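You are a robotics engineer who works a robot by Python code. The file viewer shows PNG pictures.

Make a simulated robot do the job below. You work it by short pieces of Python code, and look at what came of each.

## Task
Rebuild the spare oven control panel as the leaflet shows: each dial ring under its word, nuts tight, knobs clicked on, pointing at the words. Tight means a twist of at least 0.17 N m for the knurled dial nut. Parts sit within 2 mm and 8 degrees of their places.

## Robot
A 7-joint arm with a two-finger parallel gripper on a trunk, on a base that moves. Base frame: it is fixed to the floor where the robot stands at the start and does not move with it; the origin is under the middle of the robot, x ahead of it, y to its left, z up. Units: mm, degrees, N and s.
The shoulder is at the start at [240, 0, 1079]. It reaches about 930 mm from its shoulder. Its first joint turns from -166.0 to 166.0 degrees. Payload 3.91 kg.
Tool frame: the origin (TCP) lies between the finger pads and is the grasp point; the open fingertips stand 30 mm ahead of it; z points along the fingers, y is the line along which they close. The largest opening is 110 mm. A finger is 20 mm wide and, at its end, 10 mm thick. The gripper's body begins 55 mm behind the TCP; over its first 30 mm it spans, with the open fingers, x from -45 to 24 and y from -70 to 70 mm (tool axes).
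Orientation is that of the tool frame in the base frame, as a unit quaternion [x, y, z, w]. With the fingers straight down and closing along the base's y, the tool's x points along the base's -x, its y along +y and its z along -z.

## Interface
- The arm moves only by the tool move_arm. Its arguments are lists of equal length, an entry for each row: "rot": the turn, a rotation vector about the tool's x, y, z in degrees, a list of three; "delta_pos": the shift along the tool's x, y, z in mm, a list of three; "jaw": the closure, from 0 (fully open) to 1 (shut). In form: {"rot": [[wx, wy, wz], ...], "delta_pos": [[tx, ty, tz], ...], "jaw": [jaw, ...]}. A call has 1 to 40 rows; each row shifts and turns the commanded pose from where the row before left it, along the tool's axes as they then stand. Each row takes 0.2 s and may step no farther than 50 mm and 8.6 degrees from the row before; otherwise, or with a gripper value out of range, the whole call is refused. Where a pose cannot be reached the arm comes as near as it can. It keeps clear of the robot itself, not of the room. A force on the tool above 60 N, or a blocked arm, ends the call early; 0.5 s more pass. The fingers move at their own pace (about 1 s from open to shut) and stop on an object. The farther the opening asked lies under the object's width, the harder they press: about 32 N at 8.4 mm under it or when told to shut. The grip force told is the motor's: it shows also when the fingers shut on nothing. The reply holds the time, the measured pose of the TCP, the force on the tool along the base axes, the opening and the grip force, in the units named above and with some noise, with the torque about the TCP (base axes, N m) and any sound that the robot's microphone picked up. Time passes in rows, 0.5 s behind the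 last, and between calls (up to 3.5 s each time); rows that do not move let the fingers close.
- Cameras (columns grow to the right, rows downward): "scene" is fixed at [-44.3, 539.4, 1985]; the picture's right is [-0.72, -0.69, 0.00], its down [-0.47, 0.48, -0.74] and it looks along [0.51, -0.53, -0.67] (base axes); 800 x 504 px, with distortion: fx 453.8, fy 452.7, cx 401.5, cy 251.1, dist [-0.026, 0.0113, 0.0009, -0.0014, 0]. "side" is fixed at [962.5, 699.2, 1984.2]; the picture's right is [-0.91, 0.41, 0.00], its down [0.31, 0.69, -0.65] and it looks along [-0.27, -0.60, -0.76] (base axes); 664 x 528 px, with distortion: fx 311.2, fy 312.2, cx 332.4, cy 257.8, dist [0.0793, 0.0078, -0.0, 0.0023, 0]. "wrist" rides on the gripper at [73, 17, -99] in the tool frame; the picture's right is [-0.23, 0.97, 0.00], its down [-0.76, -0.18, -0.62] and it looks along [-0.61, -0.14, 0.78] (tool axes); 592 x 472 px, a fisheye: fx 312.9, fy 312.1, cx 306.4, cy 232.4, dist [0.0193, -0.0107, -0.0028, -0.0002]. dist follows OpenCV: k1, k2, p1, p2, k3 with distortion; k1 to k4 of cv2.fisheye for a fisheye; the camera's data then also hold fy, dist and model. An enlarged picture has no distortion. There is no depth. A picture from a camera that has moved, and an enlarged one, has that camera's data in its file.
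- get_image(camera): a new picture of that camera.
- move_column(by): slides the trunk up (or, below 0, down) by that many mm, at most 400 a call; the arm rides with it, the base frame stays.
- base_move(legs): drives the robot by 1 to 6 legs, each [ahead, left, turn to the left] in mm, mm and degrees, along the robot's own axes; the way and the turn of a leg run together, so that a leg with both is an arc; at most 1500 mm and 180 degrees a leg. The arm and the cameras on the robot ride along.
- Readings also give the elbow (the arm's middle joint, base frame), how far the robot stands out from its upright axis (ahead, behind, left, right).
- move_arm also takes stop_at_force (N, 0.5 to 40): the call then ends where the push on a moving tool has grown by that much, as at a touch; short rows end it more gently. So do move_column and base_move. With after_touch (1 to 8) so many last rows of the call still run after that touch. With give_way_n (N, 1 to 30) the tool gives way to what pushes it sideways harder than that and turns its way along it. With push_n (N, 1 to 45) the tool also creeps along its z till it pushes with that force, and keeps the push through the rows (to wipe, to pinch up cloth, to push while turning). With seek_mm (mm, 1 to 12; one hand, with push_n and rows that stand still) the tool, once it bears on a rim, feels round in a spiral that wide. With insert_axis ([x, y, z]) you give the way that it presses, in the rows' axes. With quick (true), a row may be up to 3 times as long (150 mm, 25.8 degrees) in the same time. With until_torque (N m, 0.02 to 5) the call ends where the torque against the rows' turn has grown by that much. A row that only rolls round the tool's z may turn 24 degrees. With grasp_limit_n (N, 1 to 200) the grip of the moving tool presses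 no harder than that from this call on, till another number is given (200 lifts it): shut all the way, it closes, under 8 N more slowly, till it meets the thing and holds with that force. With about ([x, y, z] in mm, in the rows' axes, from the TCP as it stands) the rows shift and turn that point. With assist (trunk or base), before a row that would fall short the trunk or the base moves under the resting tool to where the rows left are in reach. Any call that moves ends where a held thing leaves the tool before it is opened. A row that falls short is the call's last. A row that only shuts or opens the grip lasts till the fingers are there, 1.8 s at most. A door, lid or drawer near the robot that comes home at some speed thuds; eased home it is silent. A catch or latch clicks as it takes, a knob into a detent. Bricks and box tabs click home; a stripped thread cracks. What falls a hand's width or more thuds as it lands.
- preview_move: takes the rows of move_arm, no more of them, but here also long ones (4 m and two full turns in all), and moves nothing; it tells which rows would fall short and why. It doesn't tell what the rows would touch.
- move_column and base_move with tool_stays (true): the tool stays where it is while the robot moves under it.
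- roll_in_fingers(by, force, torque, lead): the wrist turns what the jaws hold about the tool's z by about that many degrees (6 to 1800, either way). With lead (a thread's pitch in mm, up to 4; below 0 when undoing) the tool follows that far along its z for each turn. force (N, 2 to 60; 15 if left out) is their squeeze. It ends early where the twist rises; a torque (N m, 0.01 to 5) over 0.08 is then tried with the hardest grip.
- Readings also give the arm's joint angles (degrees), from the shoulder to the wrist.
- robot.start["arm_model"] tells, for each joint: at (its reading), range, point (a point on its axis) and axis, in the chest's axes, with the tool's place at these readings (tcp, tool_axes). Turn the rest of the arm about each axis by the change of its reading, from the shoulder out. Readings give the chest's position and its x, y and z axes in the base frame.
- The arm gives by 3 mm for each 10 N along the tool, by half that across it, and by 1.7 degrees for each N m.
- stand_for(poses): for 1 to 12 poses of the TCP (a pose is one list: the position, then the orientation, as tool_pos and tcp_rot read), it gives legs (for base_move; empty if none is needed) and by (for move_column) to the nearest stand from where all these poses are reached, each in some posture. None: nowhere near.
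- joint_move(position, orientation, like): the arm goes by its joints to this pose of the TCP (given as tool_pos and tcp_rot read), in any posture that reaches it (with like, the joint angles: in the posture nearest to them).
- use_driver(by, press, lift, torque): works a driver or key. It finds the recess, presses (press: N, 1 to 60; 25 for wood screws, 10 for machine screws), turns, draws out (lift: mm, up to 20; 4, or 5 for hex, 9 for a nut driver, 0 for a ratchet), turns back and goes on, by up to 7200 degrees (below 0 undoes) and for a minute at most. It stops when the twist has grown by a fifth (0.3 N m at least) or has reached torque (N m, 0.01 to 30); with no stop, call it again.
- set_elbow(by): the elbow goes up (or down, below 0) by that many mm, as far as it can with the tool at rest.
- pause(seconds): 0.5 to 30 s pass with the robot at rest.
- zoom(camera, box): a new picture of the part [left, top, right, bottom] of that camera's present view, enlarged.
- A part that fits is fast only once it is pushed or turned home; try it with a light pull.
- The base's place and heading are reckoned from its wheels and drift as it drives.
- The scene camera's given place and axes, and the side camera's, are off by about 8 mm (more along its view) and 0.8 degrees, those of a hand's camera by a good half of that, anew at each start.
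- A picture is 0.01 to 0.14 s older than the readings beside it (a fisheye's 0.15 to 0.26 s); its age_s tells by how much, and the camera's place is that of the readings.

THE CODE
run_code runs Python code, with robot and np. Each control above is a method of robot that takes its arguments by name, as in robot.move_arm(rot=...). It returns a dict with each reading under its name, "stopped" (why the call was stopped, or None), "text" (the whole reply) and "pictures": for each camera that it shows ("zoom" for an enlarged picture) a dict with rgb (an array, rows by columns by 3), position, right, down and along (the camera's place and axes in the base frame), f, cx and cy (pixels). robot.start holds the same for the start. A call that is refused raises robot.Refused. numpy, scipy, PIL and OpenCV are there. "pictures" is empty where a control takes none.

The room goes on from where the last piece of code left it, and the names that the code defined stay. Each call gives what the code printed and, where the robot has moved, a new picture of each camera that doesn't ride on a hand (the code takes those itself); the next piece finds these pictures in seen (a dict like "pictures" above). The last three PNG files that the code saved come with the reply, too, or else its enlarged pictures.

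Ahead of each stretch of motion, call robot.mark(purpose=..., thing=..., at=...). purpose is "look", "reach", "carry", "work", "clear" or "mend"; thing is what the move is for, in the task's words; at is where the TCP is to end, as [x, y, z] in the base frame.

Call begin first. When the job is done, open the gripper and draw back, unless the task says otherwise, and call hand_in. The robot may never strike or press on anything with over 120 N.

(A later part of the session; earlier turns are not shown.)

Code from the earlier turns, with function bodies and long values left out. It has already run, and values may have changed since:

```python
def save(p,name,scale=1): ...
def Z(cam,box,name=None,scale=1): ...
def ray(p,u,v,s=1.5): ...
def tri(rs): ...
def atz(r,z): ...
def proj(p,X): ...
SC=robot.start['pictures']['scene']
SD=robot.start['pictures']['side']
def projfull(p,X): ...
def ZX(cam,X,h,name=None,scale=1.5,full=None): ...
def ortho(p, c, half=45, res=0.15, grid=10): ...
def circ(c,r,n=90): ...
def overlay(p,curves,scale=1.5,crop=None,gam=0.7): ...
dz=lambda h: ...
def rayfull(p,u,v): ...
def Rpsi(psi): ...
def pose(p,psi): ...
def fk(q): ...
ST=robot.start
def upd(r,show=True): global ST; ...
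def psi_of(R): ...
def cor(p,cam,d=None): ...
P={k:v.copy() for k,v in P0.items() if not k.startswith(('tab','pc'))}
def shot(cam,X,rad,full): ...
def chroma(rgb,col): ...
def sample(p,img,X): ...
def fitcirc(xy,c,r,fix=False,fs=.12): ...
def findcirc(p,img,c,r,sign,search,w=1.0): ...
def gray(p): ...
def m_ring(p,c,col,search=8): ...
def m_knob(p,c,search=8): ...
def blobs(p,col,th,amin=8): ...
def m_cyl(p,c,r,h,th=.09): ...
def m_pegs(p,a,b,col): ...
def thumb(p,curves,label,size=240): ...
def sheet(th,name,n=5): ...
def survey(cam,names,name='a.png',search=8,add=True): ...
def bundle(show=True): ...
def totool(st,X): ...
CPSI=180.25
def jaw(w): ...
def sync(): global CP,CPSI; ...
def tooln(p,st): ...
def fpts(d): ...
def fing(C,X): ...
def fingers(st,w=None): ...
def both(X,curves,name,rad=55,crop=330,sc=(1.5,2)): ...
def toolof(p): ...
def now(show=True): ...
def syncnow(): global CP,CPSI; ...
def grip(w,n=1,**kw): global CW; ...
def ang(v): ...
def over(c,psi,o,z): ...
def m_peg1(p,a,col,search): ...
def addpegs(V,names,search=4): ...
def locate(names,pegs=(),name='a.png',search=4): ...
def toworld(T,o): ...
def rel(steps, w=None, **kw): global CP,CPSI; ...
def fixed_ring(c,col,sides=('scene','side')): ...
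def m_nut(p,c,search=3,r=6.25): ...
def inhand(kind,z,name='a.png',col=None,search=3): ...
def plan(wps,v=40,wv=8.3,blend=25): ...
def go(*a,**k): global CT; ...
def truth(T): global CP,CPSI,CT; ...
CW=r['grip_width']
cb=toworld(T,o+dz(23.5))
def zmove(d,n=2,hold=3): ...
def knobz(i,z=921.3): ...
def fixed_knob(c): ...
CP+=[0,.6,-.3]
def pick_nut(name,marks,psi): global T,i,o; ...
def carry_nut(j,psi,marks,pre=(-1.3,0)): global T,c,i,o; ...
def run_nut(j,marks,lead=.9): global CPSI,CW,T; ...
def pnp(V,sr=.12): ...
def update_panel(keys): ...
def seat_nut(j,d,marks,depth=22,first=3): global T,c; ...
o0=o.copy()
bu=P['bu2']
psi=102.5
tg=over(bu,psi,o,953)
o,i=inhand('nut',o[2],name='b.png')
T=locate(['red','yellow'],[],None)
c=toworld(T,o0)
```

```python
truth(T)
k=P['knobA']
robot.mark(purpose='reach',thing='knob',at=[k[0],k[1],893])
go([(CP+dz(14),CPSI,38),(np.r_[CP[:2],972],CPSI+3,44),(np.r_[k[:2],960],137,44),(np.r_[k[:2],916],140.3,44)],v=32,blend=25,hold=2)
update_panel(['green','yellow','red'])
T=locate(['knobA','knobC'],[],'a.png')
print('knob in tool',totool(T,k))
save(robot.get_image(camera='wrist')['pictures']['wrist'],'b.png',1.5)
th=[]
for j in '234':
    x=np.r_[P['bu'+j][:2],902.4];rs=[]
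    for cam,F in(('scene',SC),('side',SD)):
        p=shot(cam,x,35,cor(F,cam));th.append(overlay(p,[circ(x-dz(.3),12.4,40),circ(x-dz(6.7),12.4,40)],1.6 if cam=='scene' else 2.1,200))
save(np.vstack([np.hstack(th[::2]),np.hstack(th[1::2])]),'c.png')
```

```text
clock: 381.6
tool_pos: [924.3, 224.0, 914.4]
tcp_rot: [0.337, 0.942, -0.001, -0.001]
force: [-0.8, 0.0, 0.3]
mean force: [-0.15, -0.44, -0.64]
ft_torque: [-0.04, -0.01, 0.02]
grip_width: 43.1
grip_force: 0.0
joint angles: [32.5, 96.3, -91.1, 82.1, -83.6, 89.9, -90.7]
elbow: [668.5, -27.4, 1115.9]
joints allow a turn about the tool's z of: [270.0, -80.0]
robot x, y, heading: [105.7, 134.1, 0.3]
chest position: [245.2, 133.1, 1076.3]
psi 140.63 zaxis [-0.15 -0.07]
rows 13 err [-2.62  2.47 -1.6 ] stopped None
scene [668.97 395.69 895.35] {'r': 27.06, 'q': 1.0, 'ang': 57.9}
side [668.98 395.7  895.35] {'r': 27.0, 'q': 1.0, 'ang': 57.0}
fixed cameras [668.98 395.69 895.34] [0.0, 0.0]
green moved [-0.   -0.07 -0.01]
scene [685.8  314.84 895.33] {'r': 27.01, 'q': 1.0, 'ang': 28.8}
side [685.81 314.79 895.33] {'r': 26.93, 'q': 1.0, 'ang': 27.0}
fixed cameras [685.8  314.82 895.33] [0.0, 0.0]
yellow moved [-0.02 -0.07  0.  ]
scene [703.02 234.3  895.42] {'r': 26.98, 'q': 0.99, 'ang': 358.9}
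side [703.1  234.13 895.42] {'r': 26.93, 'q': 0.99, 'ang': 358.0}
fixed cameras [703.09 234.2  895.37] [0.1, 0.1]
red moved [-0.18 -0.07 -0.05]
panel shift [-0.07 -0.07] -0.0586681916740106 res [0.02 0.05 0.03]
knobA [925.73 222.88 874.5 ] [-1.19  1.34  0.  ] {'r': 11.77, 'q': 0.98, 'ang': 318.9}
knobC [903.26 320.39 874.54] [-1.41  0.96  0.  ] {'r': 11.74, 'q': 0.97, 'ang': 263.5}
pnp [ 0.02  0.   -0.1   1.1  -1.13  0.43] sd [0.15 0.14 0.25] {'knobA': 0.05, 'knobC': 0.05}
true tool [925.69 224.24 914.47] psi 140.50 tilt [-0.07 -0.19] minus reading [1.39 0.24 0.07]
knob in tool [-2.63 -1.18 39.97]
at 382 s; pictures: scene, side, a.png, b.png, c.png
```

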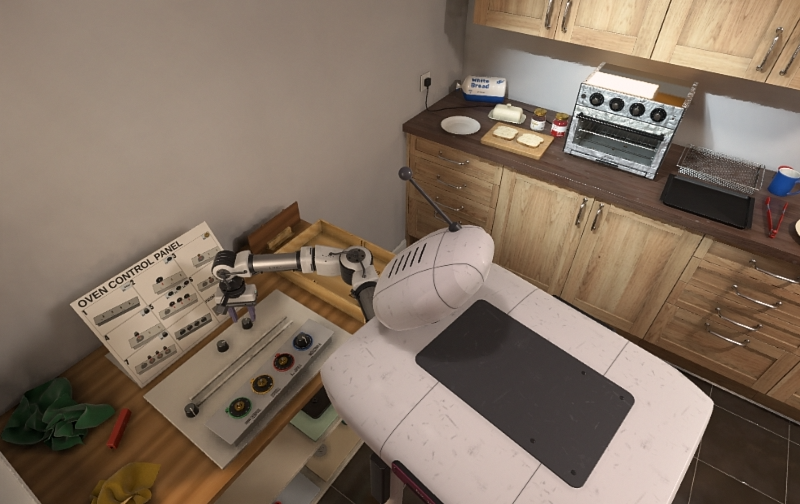

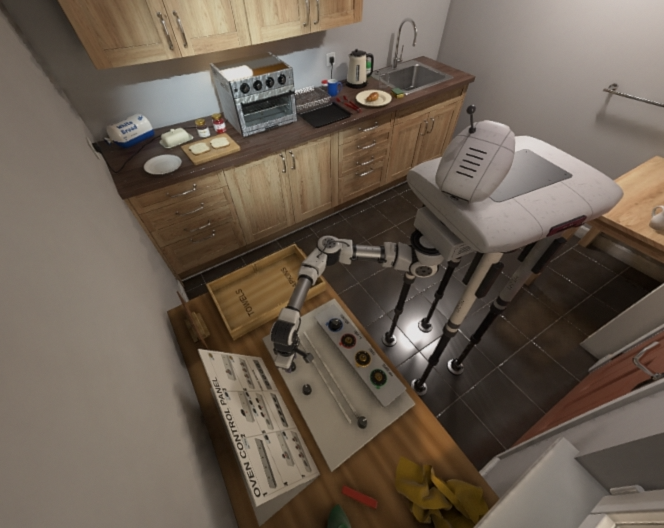

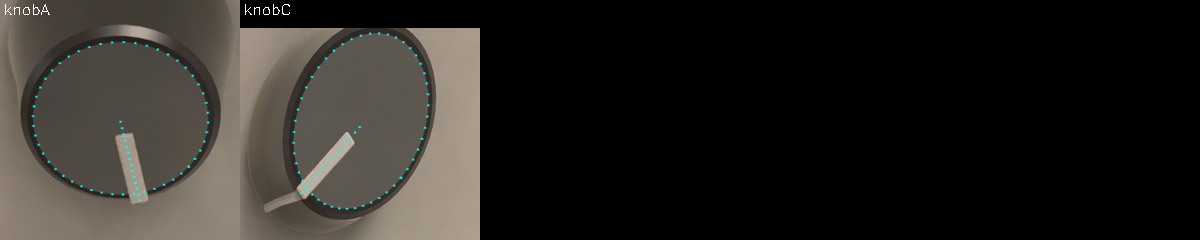

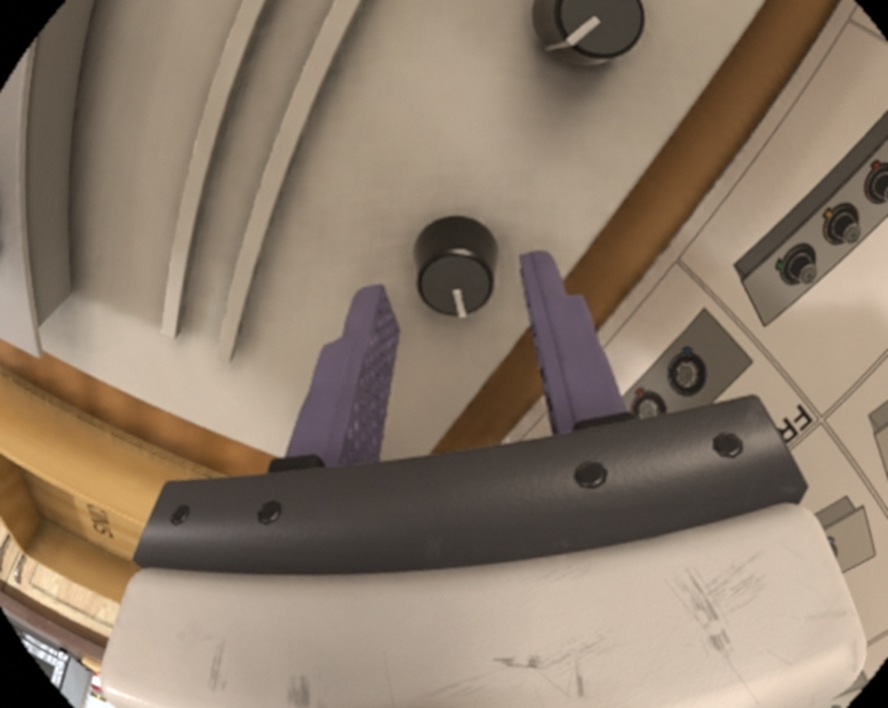

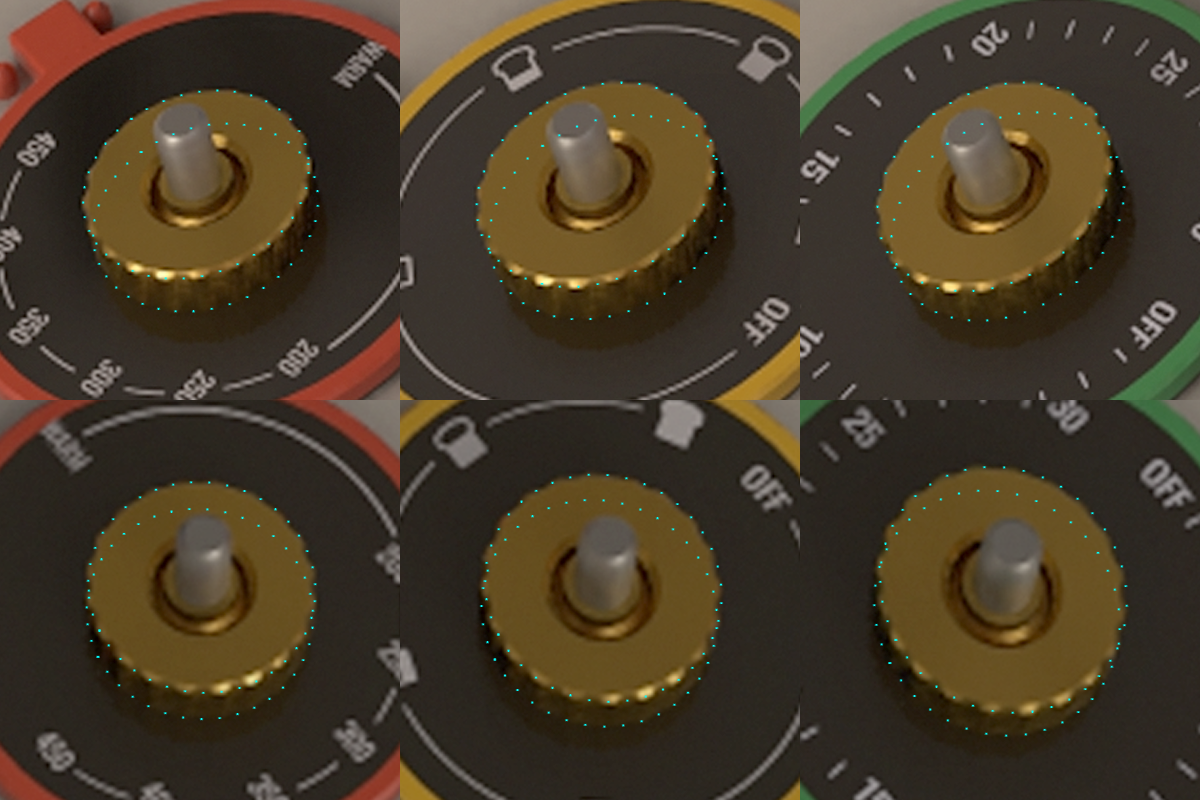

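```python
def pick_knob(name,marks,psi):
    global T,o,i
    k=P[name];truth(T)
    r=go([(np.r_[k[:2],908],psi,CW),(np.r_[k[:2],893.3],psi,CW)],v=6,blend=3,stop_at_force=6,hold=2)
    T=locate([name]+marks,[],None)
    q=totool(T,k);print('knob in tool',q)
    if not r['stopped'] and np.abs(q[:2]).max()<2.5:
        r=grip(20,3)
        o,i=inhand('knob',q[2],name='a.png')
        return 27<r['grip_width']<32 and i['q']>.8
def carry_knob(j,marks,pre=(0,0)):
    global T,c,cb,o,i
    truth(T);bu=P['bu'+j]
    psi=ang(P['bu4']-P['bu1'])+90.2-i['rel']%360;d=psi-CPSI
    tg=over(bu,psi,o,963)+np.r_[pre,0]
    robot.mark(purpose='carry',thing='knob',at=[bu[0],bu[1],940])
    go([(CP+dz(14),CPSI,20),(np.r_[CP[:2],980],CPSI+.15*d,20),(tg+dz(17),psi-.06*d,20),(tg,psi,20)],v=30,hold=2)
    o,i=inhand('knob',o[2],name='b.png')
    T=locate(marks,[],None)
    c=toworld(T,o);cb=toworld(T,o+dz(20));print('knob',c,'bottom off',cb-bu,'pointer',T['psi']+i['rel']%360)
    both(c-dz(15),[circ(c,11.8),circ(cb-dz(3.7),16.5)],'c.png',rad=35)
if pick_knob('knobA',['knobC'],140.3): carry_knob('2',['red','knob1','yellow','green'],pre=(-.7,0))
```

```text
clock: 383.4
tool_pos: [925.2, 220.2, 895.9]
tcp_rot: [0.338, 0.941, -0.001, 0.0]
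force: [0.4, 0.0, -0.1]
mean force: [-0.15, -0.1, -0.02]
ft_torque: [0.0, 0.0, 0.03]
grip_width: 43.1
grip_force: 0.0
joint angles: [32.9, 94.9, -92.3, 82.3, -84.8, 88.4, -91.0]
elbow: [664.3, -31.4, 1107.3]
joints allow a turn about the tool's z of: [270.0, -80.0]
robot x, y, heading: [105.7, 134.1, 0.3]
chest position: [245.3, 133.1, 1076.3]
psi 140.48 zaxis [-0.04 -0.11]
rows 8 err [-1.72 -1.33  2.6 ] stopped None
knobA [925.97 220.32 874.5 ] [-0.95 -1.21  0.  ] {'r': 11.86, 'q': 0.98, 'ang': 318.8}
knobC failed TypeError("'NoneType' object is not subscriptable")
pnp [ 0.   -0.   -0.    1.23  0.84 -0.73] sd [0.29 0.36 0.68] {'knobA': 0.01}
true tool [926.99 219.27 895.2 ] psi 140.49 tilt [-0.02 -0.06] minus reading [ 1.79 -0.93 -0.7 ]
knob in tool [ 1.5   1.73 20.7 ]
clock: 384.6
tool_pos: [925.0, 220.4, 895.9]
tcp_rot: [0.338, 0.941, -0.001, 0.001]
force: [0.1, 0.1, 0.2]
mean force: [0.15, -0.13, -0.07]
ft_torque: [0.01, 0.0, 0.0]
grip_width: 28.9
grip_force: 27.7
joint angles: [32.9, 94.9, -92.3, 82.4, -84.8, 88.4, -91.0]
elbow: [664.3, -31.4, 1107.3]
joints allow a turn about the tool's z of: [270.0, -80.0]
robot x, y, heading: [105.7, 134.1, 0.3]
chest position: [245.3, 133.1, 1076.3]
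psi 140.48 zaxis [ 0.07 -0.15]
in hand [ 0.82 -0.26 20.7 ] {'r': 11.78, 'q': 0.99, 'ang': 318.6, 'rel': 178.11}
clock: 388.7
tool_pos: [700.3, 235.6, 961.9]
tcp_rot: [0.992, 0.124, -0.001, -0.001]
force: [0.2, -0.8, -0.2]
mean force: [0.22, 0.07, 0.15]
ft_torque: [-0.01, 0.02, -0.02]
grip_width: 28.9
grip_force: 28.1
joint angles: [50.5, 106.8, -82.9, 127.6, -72.3, 85.2, 63.5]
elbow: [591.7, -107.9, 1186.5]
joints allow a turn about the tool's z of: [110.0, -240.0]
robot x, y, heading: [105.7, 134.1, 0.3]
chest position: [245.2, 133.1, 1076.2]
psi 14.25 zaxis [-0.13  0.1 ]
rows 20 err [-1.23  1.13 -1.1 ] stopped None
in hand [ 0.86 -0.26 20.69] {'r': 11.79, 'q': 0.98, 'ang': 191.2, 'rel': 177.1}
red [700.56 234.85 895.37] [-2.53  0.65  0.  ] {'r': 27.07, 'q': 0.71, 'ang': 356.6}
knob1 [717.5  155.03 920.78] [-2.24  0.41  0.  ] {'r': 11.87, 'q': 0.98, 'ang': 191.5}
yellow [683.16 315.69 895.33] [-2.65  0.87  0.  ] {'r': 27.07, 'q': 1.0, 'ang': 26.0}
green [665.9  396.38 895.34] [-3.07  0.68  0.  ] {'r': 26.78, 'q': 0.68, 'ang': 46.9}
pnp [ 0.08  0.   -0.2   2.29 -0.75 -0.45] sd [0.15 0.16 0.17] {'red': 0.03, 'knob1': 0.03, 'yellow': 0.15, 'green': 0.11}
true tool [702.49 234.78 961.46] psi 13.90 tilt [-0.18  0.13] minus reading [ 2.19 -0.82 -0.44]
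knob [703.19 235.28 940.76] bottom off [ 0.17  0.4  19.43] pointer 190.9996403893769
at 389 s; pictures: scene, side, a.png, b.png, c.png
```

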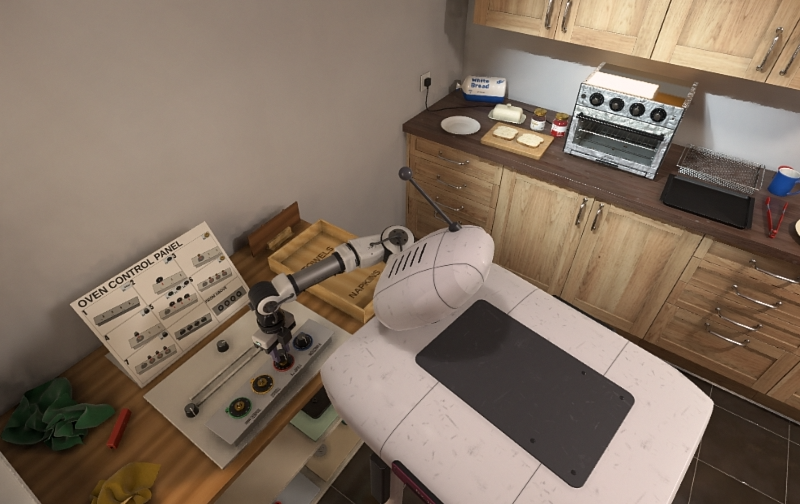

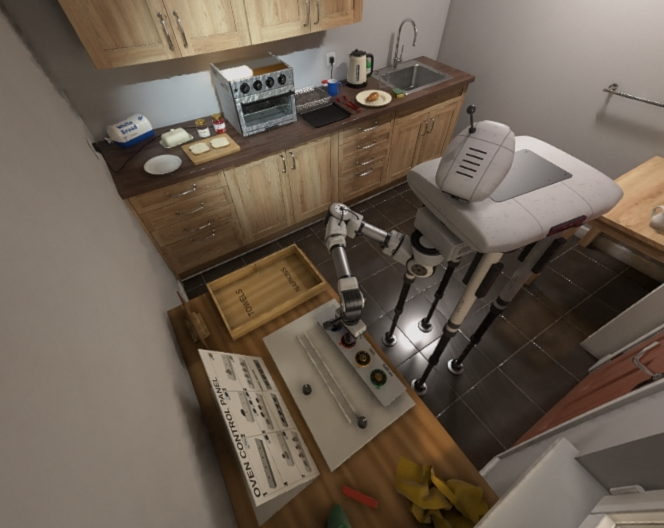

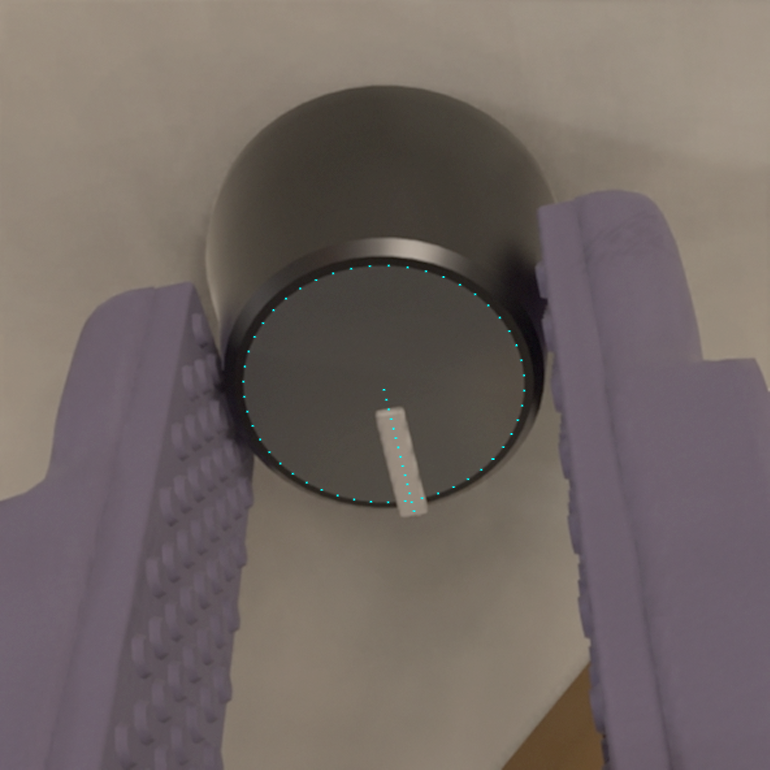

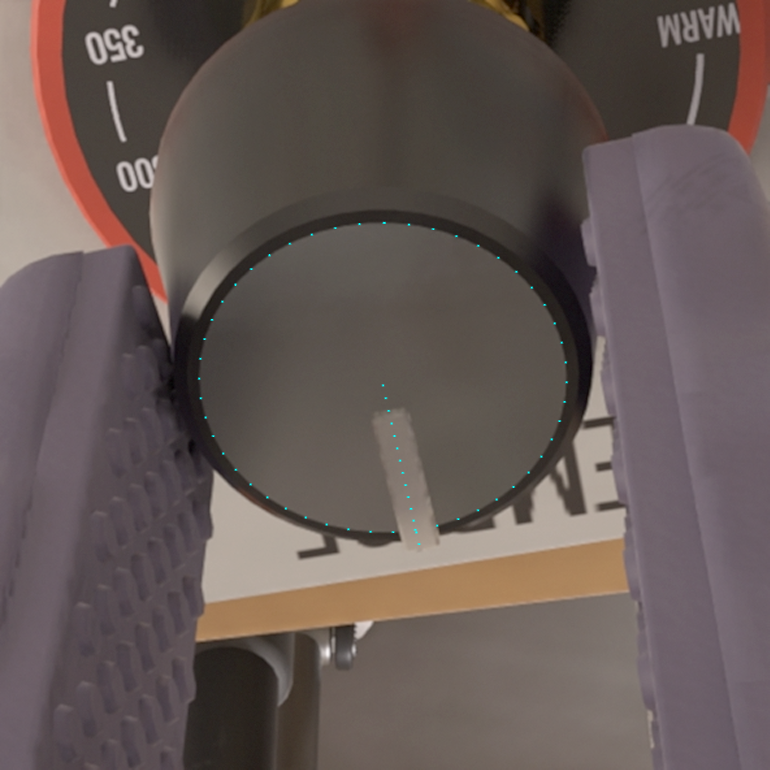

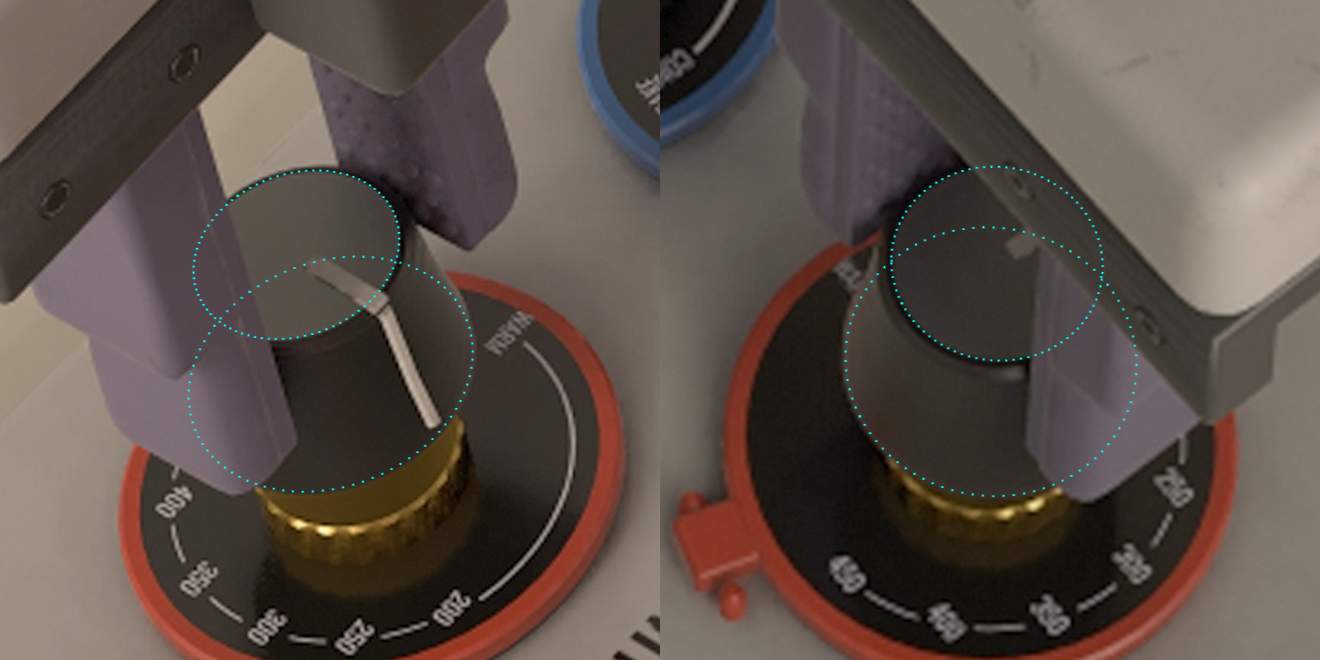

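```python
def press_knob(j,d,da,marks):
    global T,c
    depth=toworld(T,o)[2]-920.9+4.5
    robot.mark(purpose='work',thing='knob',at=[P['bu'+j][0],P['bu'+j][1],920.9+o[2]])
    r=rel([([d[0],d[1],-3],da),([d[0],d[1],-depth],da)],v=2.5,blend=1,stop_at_force=10,hold=2)
    T=locate(marks,[],None)
    q,ii=inhand('knob',o[2],name='b.png');c=toworld(T,q);print('knob',c,c-P['bu'+j],'pointer',T['psi']+ii['rel']%360)
    knobz(j,920.9);return r
r=press_knob('2',(-.2,-.4),.7,['red','knob1','yellow'])
```

```text
clock: 391.7
tool_pos: [700.5, 235.2, 942.2]
tcp_rot: [0.992, 0.127, 0.0, -0.001]
force: [-1.2, 5.1, 6.9]
mean force: [-0.1, 3.95, 7.45]
ft_torque: [0.0, 0.02, 0.0]
grip_width: 28.9
grip_force: 27.9
joint angles: [50.4, 105.6, -85.6, 128.5, -75.0, 83.5, 63.4]
elbow: [593.8, -108.0, 1176.4]
joints allow a turn about the tool's z of: [110.0, -240.0]
robot x, y, heading: [105.7, 134.2, 0.3]
chest position: [244.9, 133.3, 1076.3]
heard: snap
psi 14.59 zaxis [-0.01  0.11]
rows 14 err [0.4  0.   4.66] stopped None
red [702.67 235.24 895.37] [-0.42  1.04  0.  ] {'r': 26.86, 'q': 0.67, 'ang': 356.9}
knob1 [719.3  155.97 920.78] [-0.45  1.35  0.  ] {'r': 11.76, 'q': 0.98, 'ang': 191.7}
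yellow [685.68 315.52 895.33] [-0.12  0.71  0.  ] {'r': 26.81, 'q': 1.0, 'ang': 25.8}
pnp [ 0.06  0.    0.04  0.69 -1.09  0.62] sd [0.13 0.14 0.15] {'red': 0.06, 'knob1': 0.06, 'yellow': 0.06}
true tool [702.2  234.24 941.72] psi 14.69 tilt [0.05 0.24] minus reading [ 1.7  -0.96 -0.48]
in hand [ 0.84 -0.28 20.7 ] {'r': 11.78, 'q': 0.98, 'ang': 191.9, 'rel': 177.25}
knob [702.96 234.81 921.03] [ 0.   -0.11 19.69] pointer 191.93574151485745
knob top by scene camera [702.91 234.8  920.89] [0.1, 0.1] {'r': 11.73, 'q': 0.72, 'ang': 193.4}
at 392 s; pictures: scene, side, b.png
```

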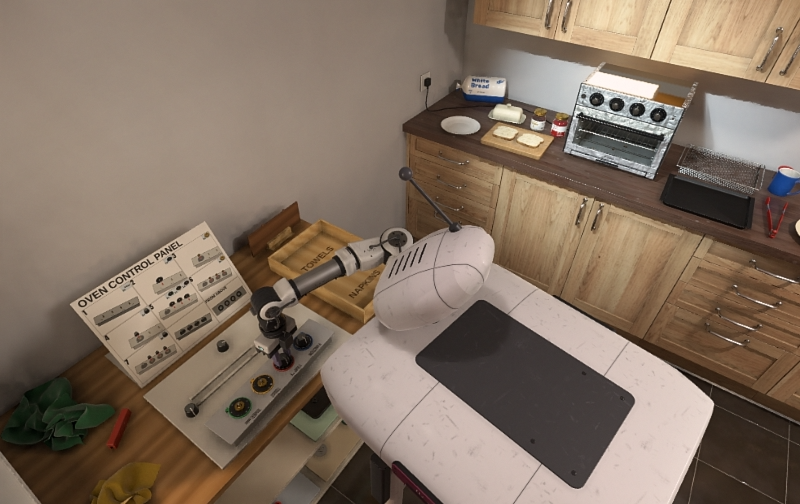

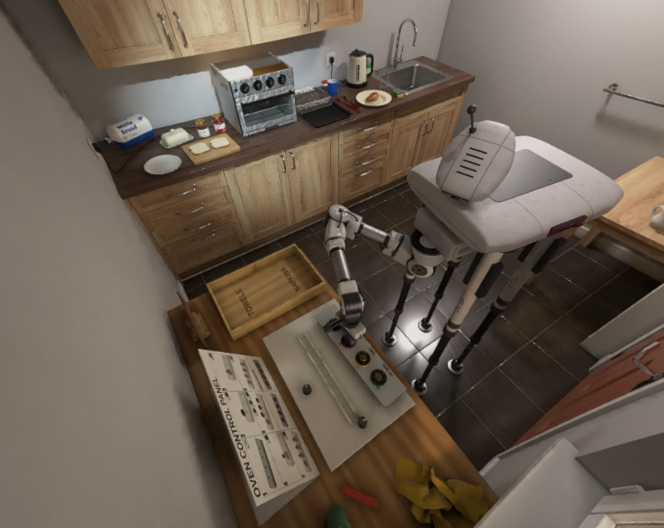

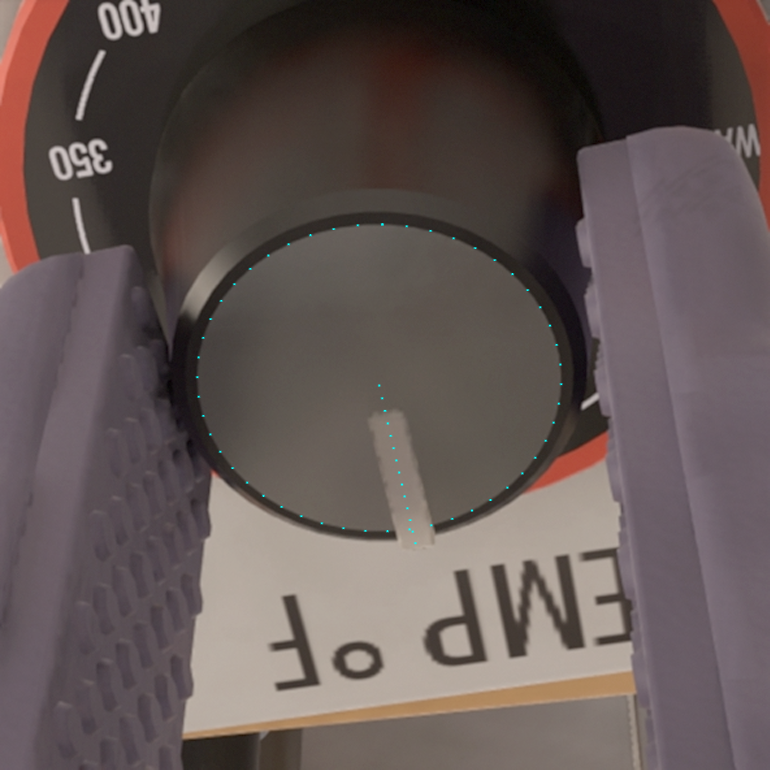

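```python
def pull(j):
    F=np.array(ST.get('mean force',ST['force']))
    d=np.r_[F[:2]*.15,(F[2]+3)/2.55]
    r=rel([(d,0)],v=2,hold=3);x=knobz(j,920.9);save(np.zeros((8,8,3),np.uint8),'a.png');return r,x
r,x=pull('2')
```

```text
clock: 393.2
tool_pos: [700.6, 235.3, 942.3]
tcp_rot: [0.992, 0.127, -0.001, -0.001]
force: [0.1, 0.3, -3.3]
mean force: [0.11, 0.59, -2.51]
ft_torque: [-0.01, 0.02, 0.04]
grip_width: 28.9
grip_force: 26.9
joint angles: [50.3, 105.7, -85.6, 128.4, -74.8, 83.6, 63.5]
elbow: [593.0, -106.9, 1176.7]
joints allow a turn about the tool's z of: [110.0, -240.0]
robot x, y, heading: [105.7, 134.1, 0.3]
chest position: [245.4, 133.1, 1076.2]
psi 14.59 zaxis [-0.13  0.1 ]
rows 7 err [ 0.12 -0.49 -4.  ] stopped None
knob top by scene camera [702.93 234.84 920.92] [0.1, 0.1] {'r': 11.78, 'q': 0.77, 'ang': 193.6}
at 393 s; pictures: scene, side, a.png
```

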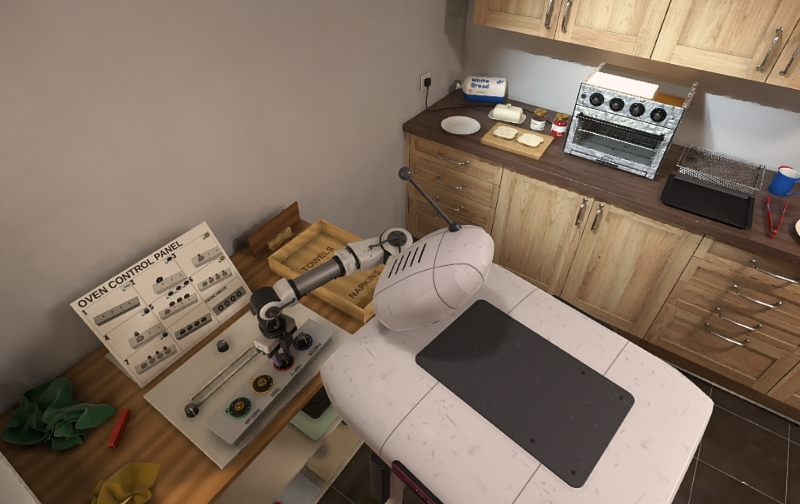

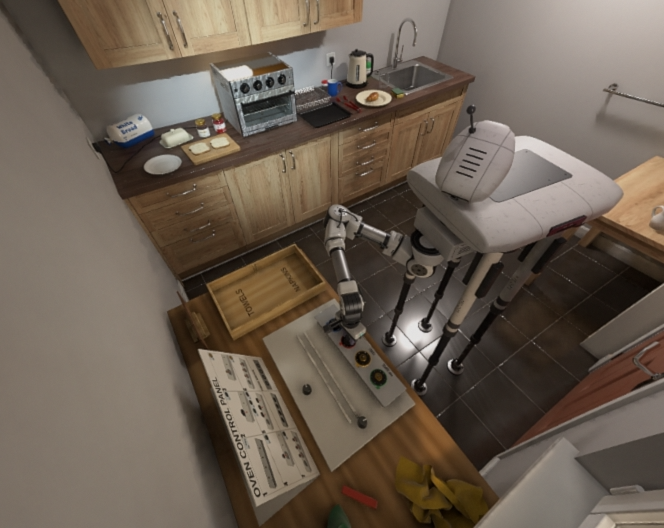

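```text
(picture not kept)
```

```python
T=locate(['red','knob1','yellow'],[],None);truth(T);CP[2]+=1
P['knob2']=np.r_[P['bu2'][:2],920.9]
robot.mark(purpose='clear',thing='knob',at=[CP[0],CP[1],972])
grip(40)
k=P['knobC']
robot.mark(purpose='reach',thing='knob',at=[k[0],k[1],893.3])
go([(CP+dz(14),CPSI,44),(np.r_[CP[:2],982],CPSI+4,44),(np.r_[k[:2],960],80,44),(np.r_[k[:2],916],84,44)],v=30,blend=22,hold=2)
update_panel(['green','yellow']);P['knob2']=fixed_knob(P['knob2'])
T=locate(['knobC','yellow','green'],[],'a.png')
print('knob in tool',totool(T,k))
```

```text
red [700.67 233.68 895.37] [-2.42 -0.52  0.  ] {'r': 27.05, 'q': 0.65, 'ang': 356.5}
knob1 [717.43 153.79 920.78] [-2.31 -0.83  0.  ] {'r': 11.88, 'q': 0.98, 'ang': 191.9}
yellow [683.44 314.5  895.33] [-2.36 -0.32  0.  ] {'r': 27.02, 'q': 1.0, 'ang': 25.6}
pnp [ 0.04 -0.01 -0.02  2.14  0.48 -0.39] sd [0.13 0.14 0.15] {'red': 0.06, 'knob1': 0.05, 'yellow': 0.03}
true tool [702.36 234.39 941.69] psi 14.67 tilt [-0.22  0.06] minus reading [ 1.76 -0.91 -0.61]
clock: 394.2
tool_pos: [700.0, 233.4, 943.2]
tcp_rot: [0.992, 0.127, -0.001, -0.001]
force: [-0.2, 0.2, -0.7]
mean force: [-0.63, 0.15, -1.66]
ft_torque: [-0.01, -0.03, -0.01]
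grip_width: 39.9
grip_force: 0.1
joint angles: [50.3, 105.7, -85.5, 128.4, -74.7, 83.7, 63.5]
elbow: [591.8, -109.7, 1180.1]
joints allow a turn about the tool's z of: [110.0, -240.0]
robot x, y, heading: [105.7, 134.1, 0.3]
chest position: [245.2, 133.1, 1076.2]
psi 14.59 zaxis [-0.13  0.1 ]
clock: 397.1
tool_pos: [900.1, 321.1, 914.8]
tcp_rot: [0.742, 0.67, -0.002, 0.002]
force: [0.3, -0.9, 0.7]
mean force: [-0.1, -0.3, -0.33]
ft_torque: [0.01, 0.0, 0.0]
grip_width: 43.7
grip_force: 0.1
joint angles: [22.8, 96.6, -91.2, 82.3, -83.4, 89.9, -24.5]
elbow: [687.5, 29.9, 1117.1]
joints allow a turn about the tool's z of: [210.0, -140.0]
robot x, y, heading: [105.7, 134.1, 0.3]
chest position: [245.2, 133.1, 1076.2]
psi 84.16 zaxis [-0.02 -0.32]
rows 14 err [-4.57  1.67 -1.2 ] stopped None
scene [668.99 395.64 895.34] {'r': 27.07, 'q': 1.0, 'ang': 58.0}
side [668.99 395.65 895.34] {'r': 27.01, 'q': 1.0, 'ang': 56.9}
fixed cameras [668.99 395.64 895.33] [0.0, 0.0]
green moved [ 0.02 -0.05 -0.  ]
scene [685.8  314.8  895.33] {'r': 27.0, 'q': 1.0, 'ang': 28.6}
side [685.83 314.75 895.33] {'r': 26.93, 'q': 1.0, 'ang': 27.0}
fixed cameras [685.82 314.77 895.31] [0.0, 0.0]
yellow moved [ 0.02 -0.05 -0.02]
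panel shift [ 0.02 -0.05] -0.0008473937451509715 res [0. 0.]
scene [702.89 234.77 920.9 ] {'r': 11.78, 'q': 0.97, 'ang': 192.6}
side [702.99 234.74 920.9 ] {'r': 11.78, 'q': 0.98, 'ang': 192.4}
fixed cameras [702.97 234.72 920.8 ] [0.0, 0.0]
knobC [904.17 318.45 874.54] [-0.5  -0.98  0.  ] {'r': 11.9, 'q': 1.0, 'ang': 262.6}
yellow [684.32 314.77 895.31] [-1.5 -0.   0. ] {'r': 26.91, 'q': 0.88, 'ang': 26.8}
green failed TypeError("'NoneType' object is not subscriptable")
pnp [ 0.01  0.09  0.2   0.43  0.43 -0.91] sd [0.14 0.3  0.49] {'knobC': 0.05, 'yellow': 0.04}
true tool [902.6  319.92 915.43] psi 84.19 tilt [-0.03 -0.3 ] minus reading [ 2.5  -1.18  0.63]
knob in tool [-0.07  2.11 40.89]
at 397 s; pictures: scene, side, a.png
```

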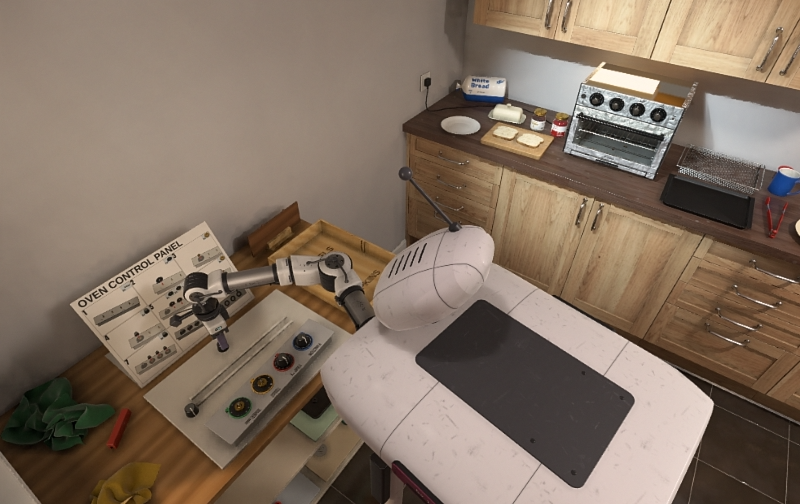

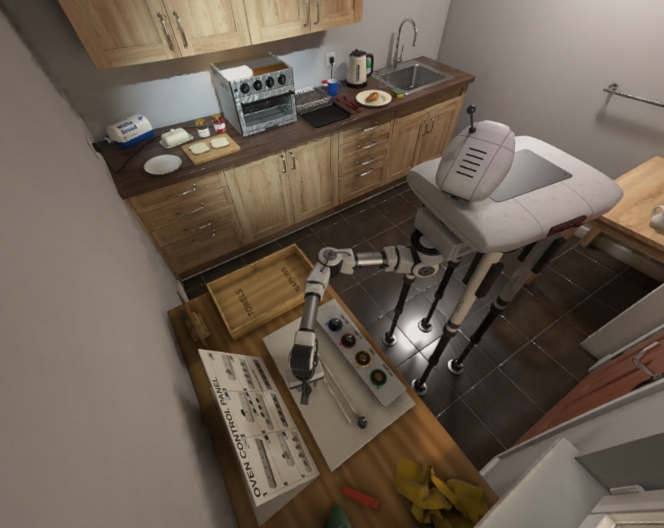

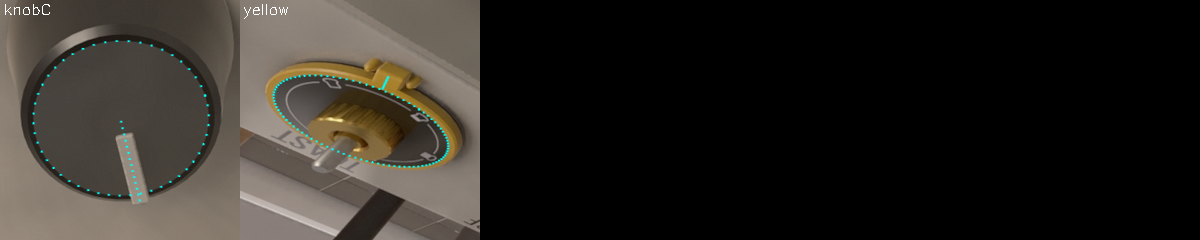

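```python
if pick_knob('knobC',['yellow'],84): carry_knob('3',['yellow','knob2','green'],pre=(-.5,0))
```

```text
clock: 398.9
tool_pos: [903.9, 320.5, 892.0]
tcp_rot: [0.743, 0.669, -0.002, 0.002]
force: [-1.2, 0.3, 0.1]
mean force: [-0.24, 0.21, -0.11]
ft_torque: [0.01, 0.02, -0.02]
grip_width: 43.7
grip_force: 0.1
joint angles: [22.4, 95.0, -92.6, 81.5, -84.8, 88.4, -24.8]
elbow: [685.9, 29.9, 1106.2]
joints allow a turn about the tool's z of: [200.0, -140.0]
robot x, y, heading: [105.7, 134.1, 0.3]
chest position: [245.2, 133.1, 1076.2]
psi 84.0 zaxis [-0.02 -0.32]
rows 8 err [-0.77  1.07 -1.3 ] stopped None
knobC [902.82 318.89 874.54] [-1.86 -0.54  0.  ] {'r': 11.87, 'q': 0.99, 'ang': 262.7}
yellow [681.95 314.44 895.31] [-3.87 -0.33  0.  ] {'r': 27.12, 'q': 0.81, 'ang': 26.5}
pnp [ 0.01  0.01  0.08  1.67 -0.05 -0.91] sd [0.15 0.26 0.38] {'knobC': 0.03, 'yellow': 0.03}
true tool [906.44 319.7  893.69] psi 84.02 tilt [-0.09 -0.23] minus reading [ 2.54 -0.8   1.69]
knob in tool [-0.37 -1.7  19.15]
clock: 400.1
tool_pos: [903.9, 320.5, 892.0]
tcp_rot: [0.747, 0.665, -0.002, 0.001]
force: [-0.3, -0.4, -0.6]
mean force: [0.2, 0.3, 0.07]
ft_torque: [-0.02, 0.03, -0.03]
grip_width: 29.0
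grip_force: 28.8
joint angles: [22.4, 95.0, -92.7, 81.5, -84.8, 88.3, -24.3]
elbow: [685.9, 29.9, 1106.2]
joints allow a turn about the tool's z of: [200.0, -140.0]
robot x, y, heading: [105.7, 134.1, 0.3]
chest position: [245.3, 133.1, 1076.2]
psi 83.35 zaxis [-0.09 -0.24]
in hand [-0.29 -0.22 19.15] {'r': 11.76, 'q': 0.99, 'ang': 262.6, 'rel': 179.12}
clock: 403.2
tool_pos: [683.9, 315.1, 963.1]
tcp_rot: [0.994, 0.113, -0.002, 0.002]
force: [-0.1, 0.4, 0.4]
mean force: [0.36, 0.44, -0.65]
ft_torque: [-0.01, 0.02, 0.02]
grip_width: 29.0
grip_force: 28.9
joint angles: [36.9, 108.9, -84.8, 124.7, -71.4, 83.6, 74.8]
elbow: [639.1, -42.6, 1197.0]
joints allow a turn about the tool's z of: [100.0, -250.0]
robot x, y, heading: [105.7, 134.1, 0.3]
chest position: [245.3, 133.1, 1076.4]
psi 12.97 zaxis [-0.2  -0.25]
rows 15 err [-1.83  0.29  0.1 ] stopped None
in hand [-0.26 -0.22 19.15] {'r': 11.76, 'q': 0.98, 'ang': 190.4, 'rel': 177.49}
yellow [684.93 314.89 895.31] [-0.89  0.12  0.  ] {'r': 27.18, 'q': 0.75, 'ang': 26.4}
knob2 [701.86 234.05 920.8 ] [-1.1  -0.67  0.  ] {'r': 11.93, 'q': 0.98, 'ang': 192.9}
green [668.28 396.25 895.33] [-0.71  0.6   0.  ] {'r': 27.23, 'q': 1.0, 'ang': 50.5}
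pnp [ 0.05  0.02  0.13  0.33 -0.13 -1.21] sd [0.16 0.18 0.16] {'yellow': 0.04, 'knob2': 0.04, 'green': 0.06}
true tool [685.97 314.66 962.36] psi 13.04 tilt [-0.17 -0.06] minus reading [ 2.07 -0.44 -0.74]
knob [685.61 314.8  943.22] bottom off [-0.35 -0.18 21.89] pointer 190.52633494247908
at 403 s; pictures: scene, side, a.png, b.png, c.png
```

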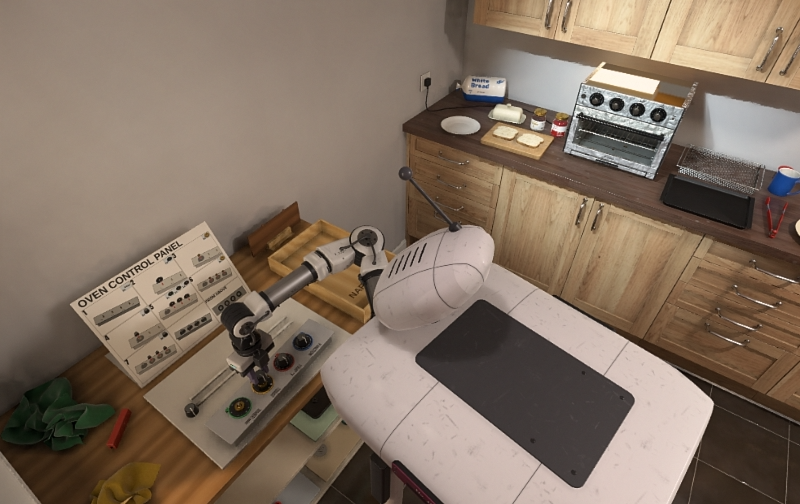

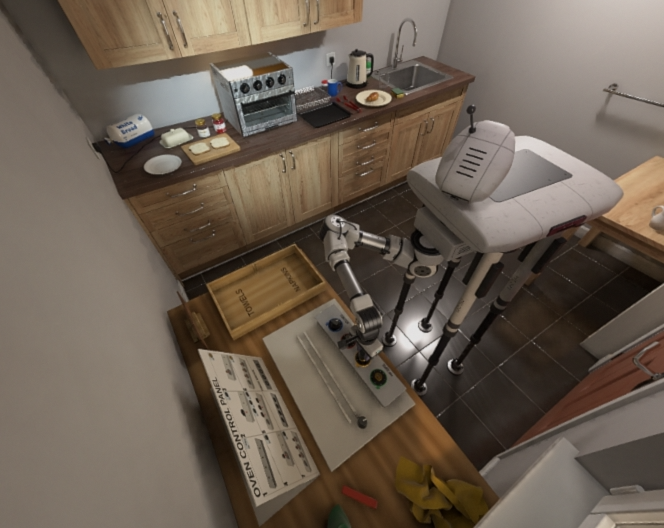

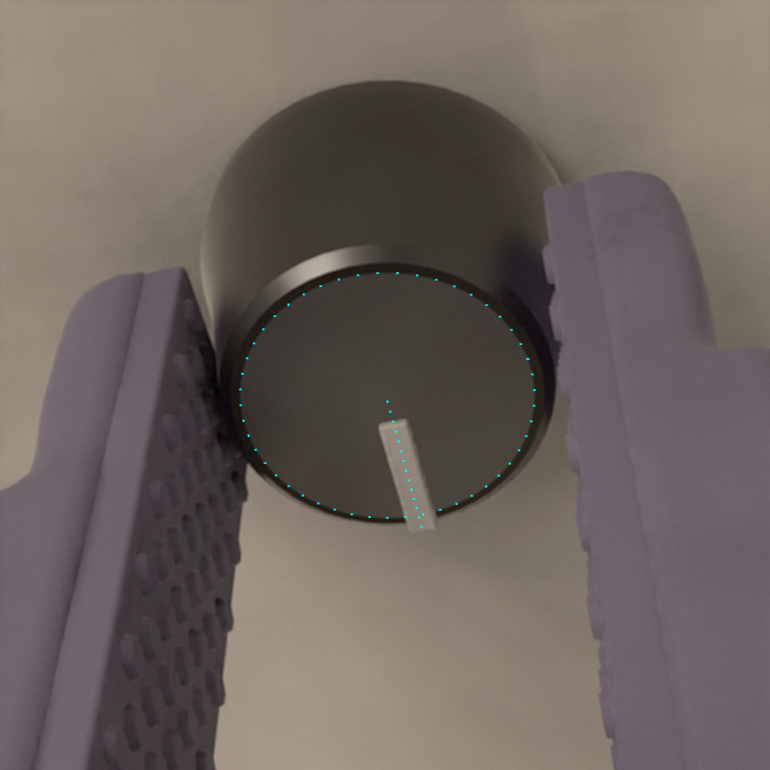

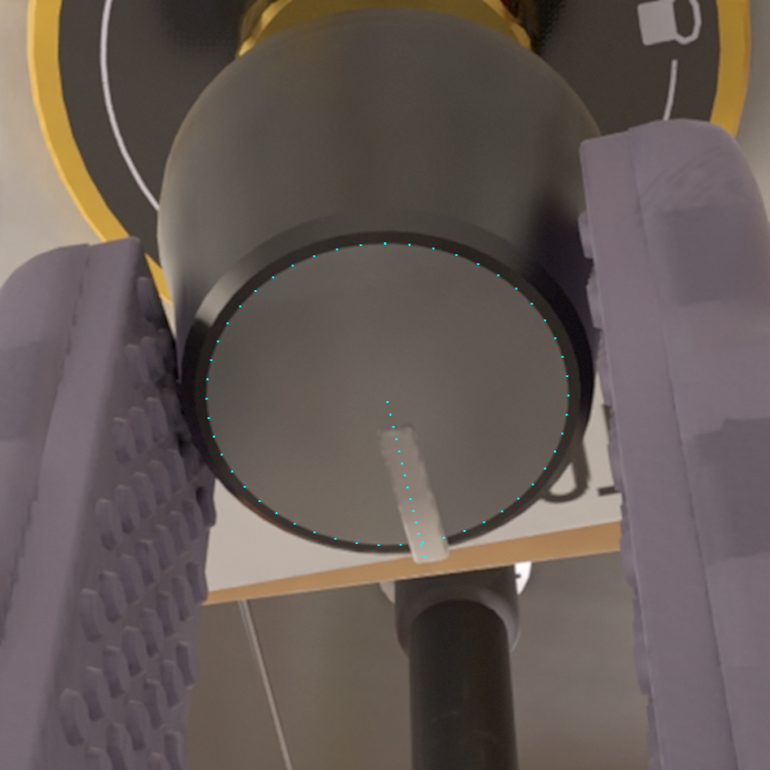

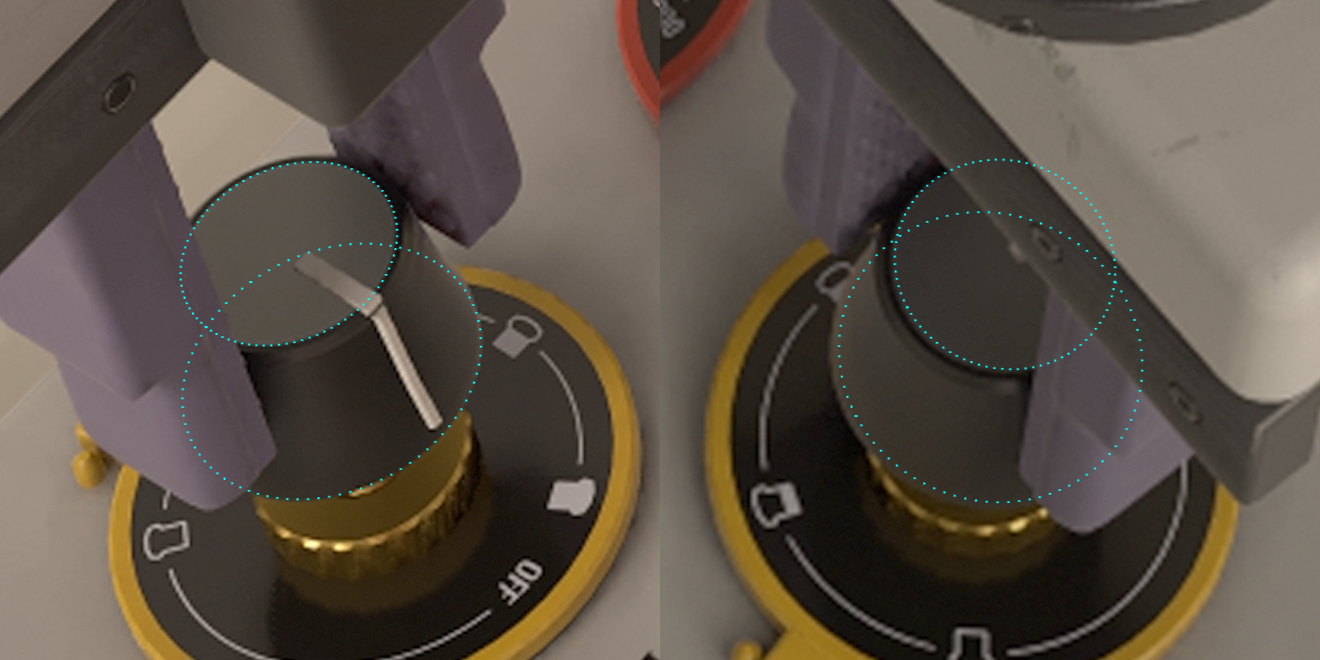

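```python
r=press_knob('3',(0,.15),.8,['yellow','knob2','green'])
if 'snap' in r['text'] and abs(c[2]-920.9)<.7: r,x=pull('3')
```

```text
clock: 406.4
tool_pos: [684.6, 314.4, 940.4]
tcp_rot: [0.993, 0.118, -0.003, 0.002]
force: [-1.9, -3.0, 1.4]
ft_torque: [-0.06, 0.03, -0.04]
grip_width: 29.0
grip_force: 28.4
joint angles: [36.3, 107.6, -87.8, 125.4, -74.0, 81.9, 75.0]
elbow: [644.3, -39.8, 1187.0]
joints allow a turn about the tool's z of: [100.0, -250.0]
robot x, y, heading: [105.6, 134.1, 0.3]
chest position: [245.1, 133.0, 1076.3]
heard: snap
stopped in row 13: the force on the tool changed by as much as was asked; the commanded pose now lies on the row's line, as far along as the tool got
psi 13.55 zaxis [-0.31 -0.27]
rows 15 err [ 0.7  -0.85  4.12] stopped stopped in row 13: the force on the tool changed by as much as was asked; the commanded pose now lies on the row's line, as far along as the tool got
yellow [684.03 315.19 895.31] [-1.79  0.43  0.  ] {'r': 26.96, 'q': 0.65, 'ang': 26.8}
knob2 [701.03 235.04 920.8 ] [-1.94  0.32  0.  ] {'r': 11.82, 'q': 0.98, 'ang': 193.6}
green [667.36 395.97 895.33] [-1.63  0.33  0.  ] {'r': 26.99, 'q': 1.0, 'ang': 49.8}
pnp [ 0.05  0.01  0.05  1.82 -0.42  0.03] sd [0.12 0.14 0.15] {'yellow': 0.04, 'knob2': 0.04, 'green': 0.03}
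true tool [686.53 314.79 940.23] psi 13.56 tilt [-0.18 -0.13] minus reading [ 1.93  0.39 -0.17]
in hand [-0.32 -0.19 19.15] {'r': 11.78, 'q': 0.98, 'ang': 191.4, 'rel': 177.9}
knob [686.11 314.86 921.08] [ 0.22 -0.1  19.75] pointer 191.45322176624794
knob top by scene camera [685.88 314.93 920.95] [0.0, 0.0] {'r': 11.77, 'q': 0.82, 'ang': 193.8}
clock: 407.6
tool_pos: [684.5, 314.4, 940.4]
tcp_rot: [0.993, 0.118, -0.002, 0.001]
force: [1.5, -1.7, -1.3]
mean force: [1.74, -2.63, -1.8]
ft_torque: [0.0, 0.03, -0.01]
grip_width: 29.0
grip_force: 28.8
joint angles: [36.4, 107.7, -87.7, 125.6, -74.1, 81.8, 75.1]
elbow: [644.3, -39.8, 1187.0]
joints allow a turn about the tool's z of: [100.0, -250.0]
robot x, y, heading: [105.7, 134.1, 0.3]
chest position: [245.4, 133.0, 1076.3]
psi 13.55 zaxis [-0.21 -0.14]
rows 6 err [ 0.18  0.45 -1.73] stopped None
knob top by scene camera [685.88 314.94 920.91] [0.0, 0.0] {'r': 11.78, 'q': 0.78, 'ang': 193.8}
at 408 s; pictures: scene, side, b.png, a.png
```

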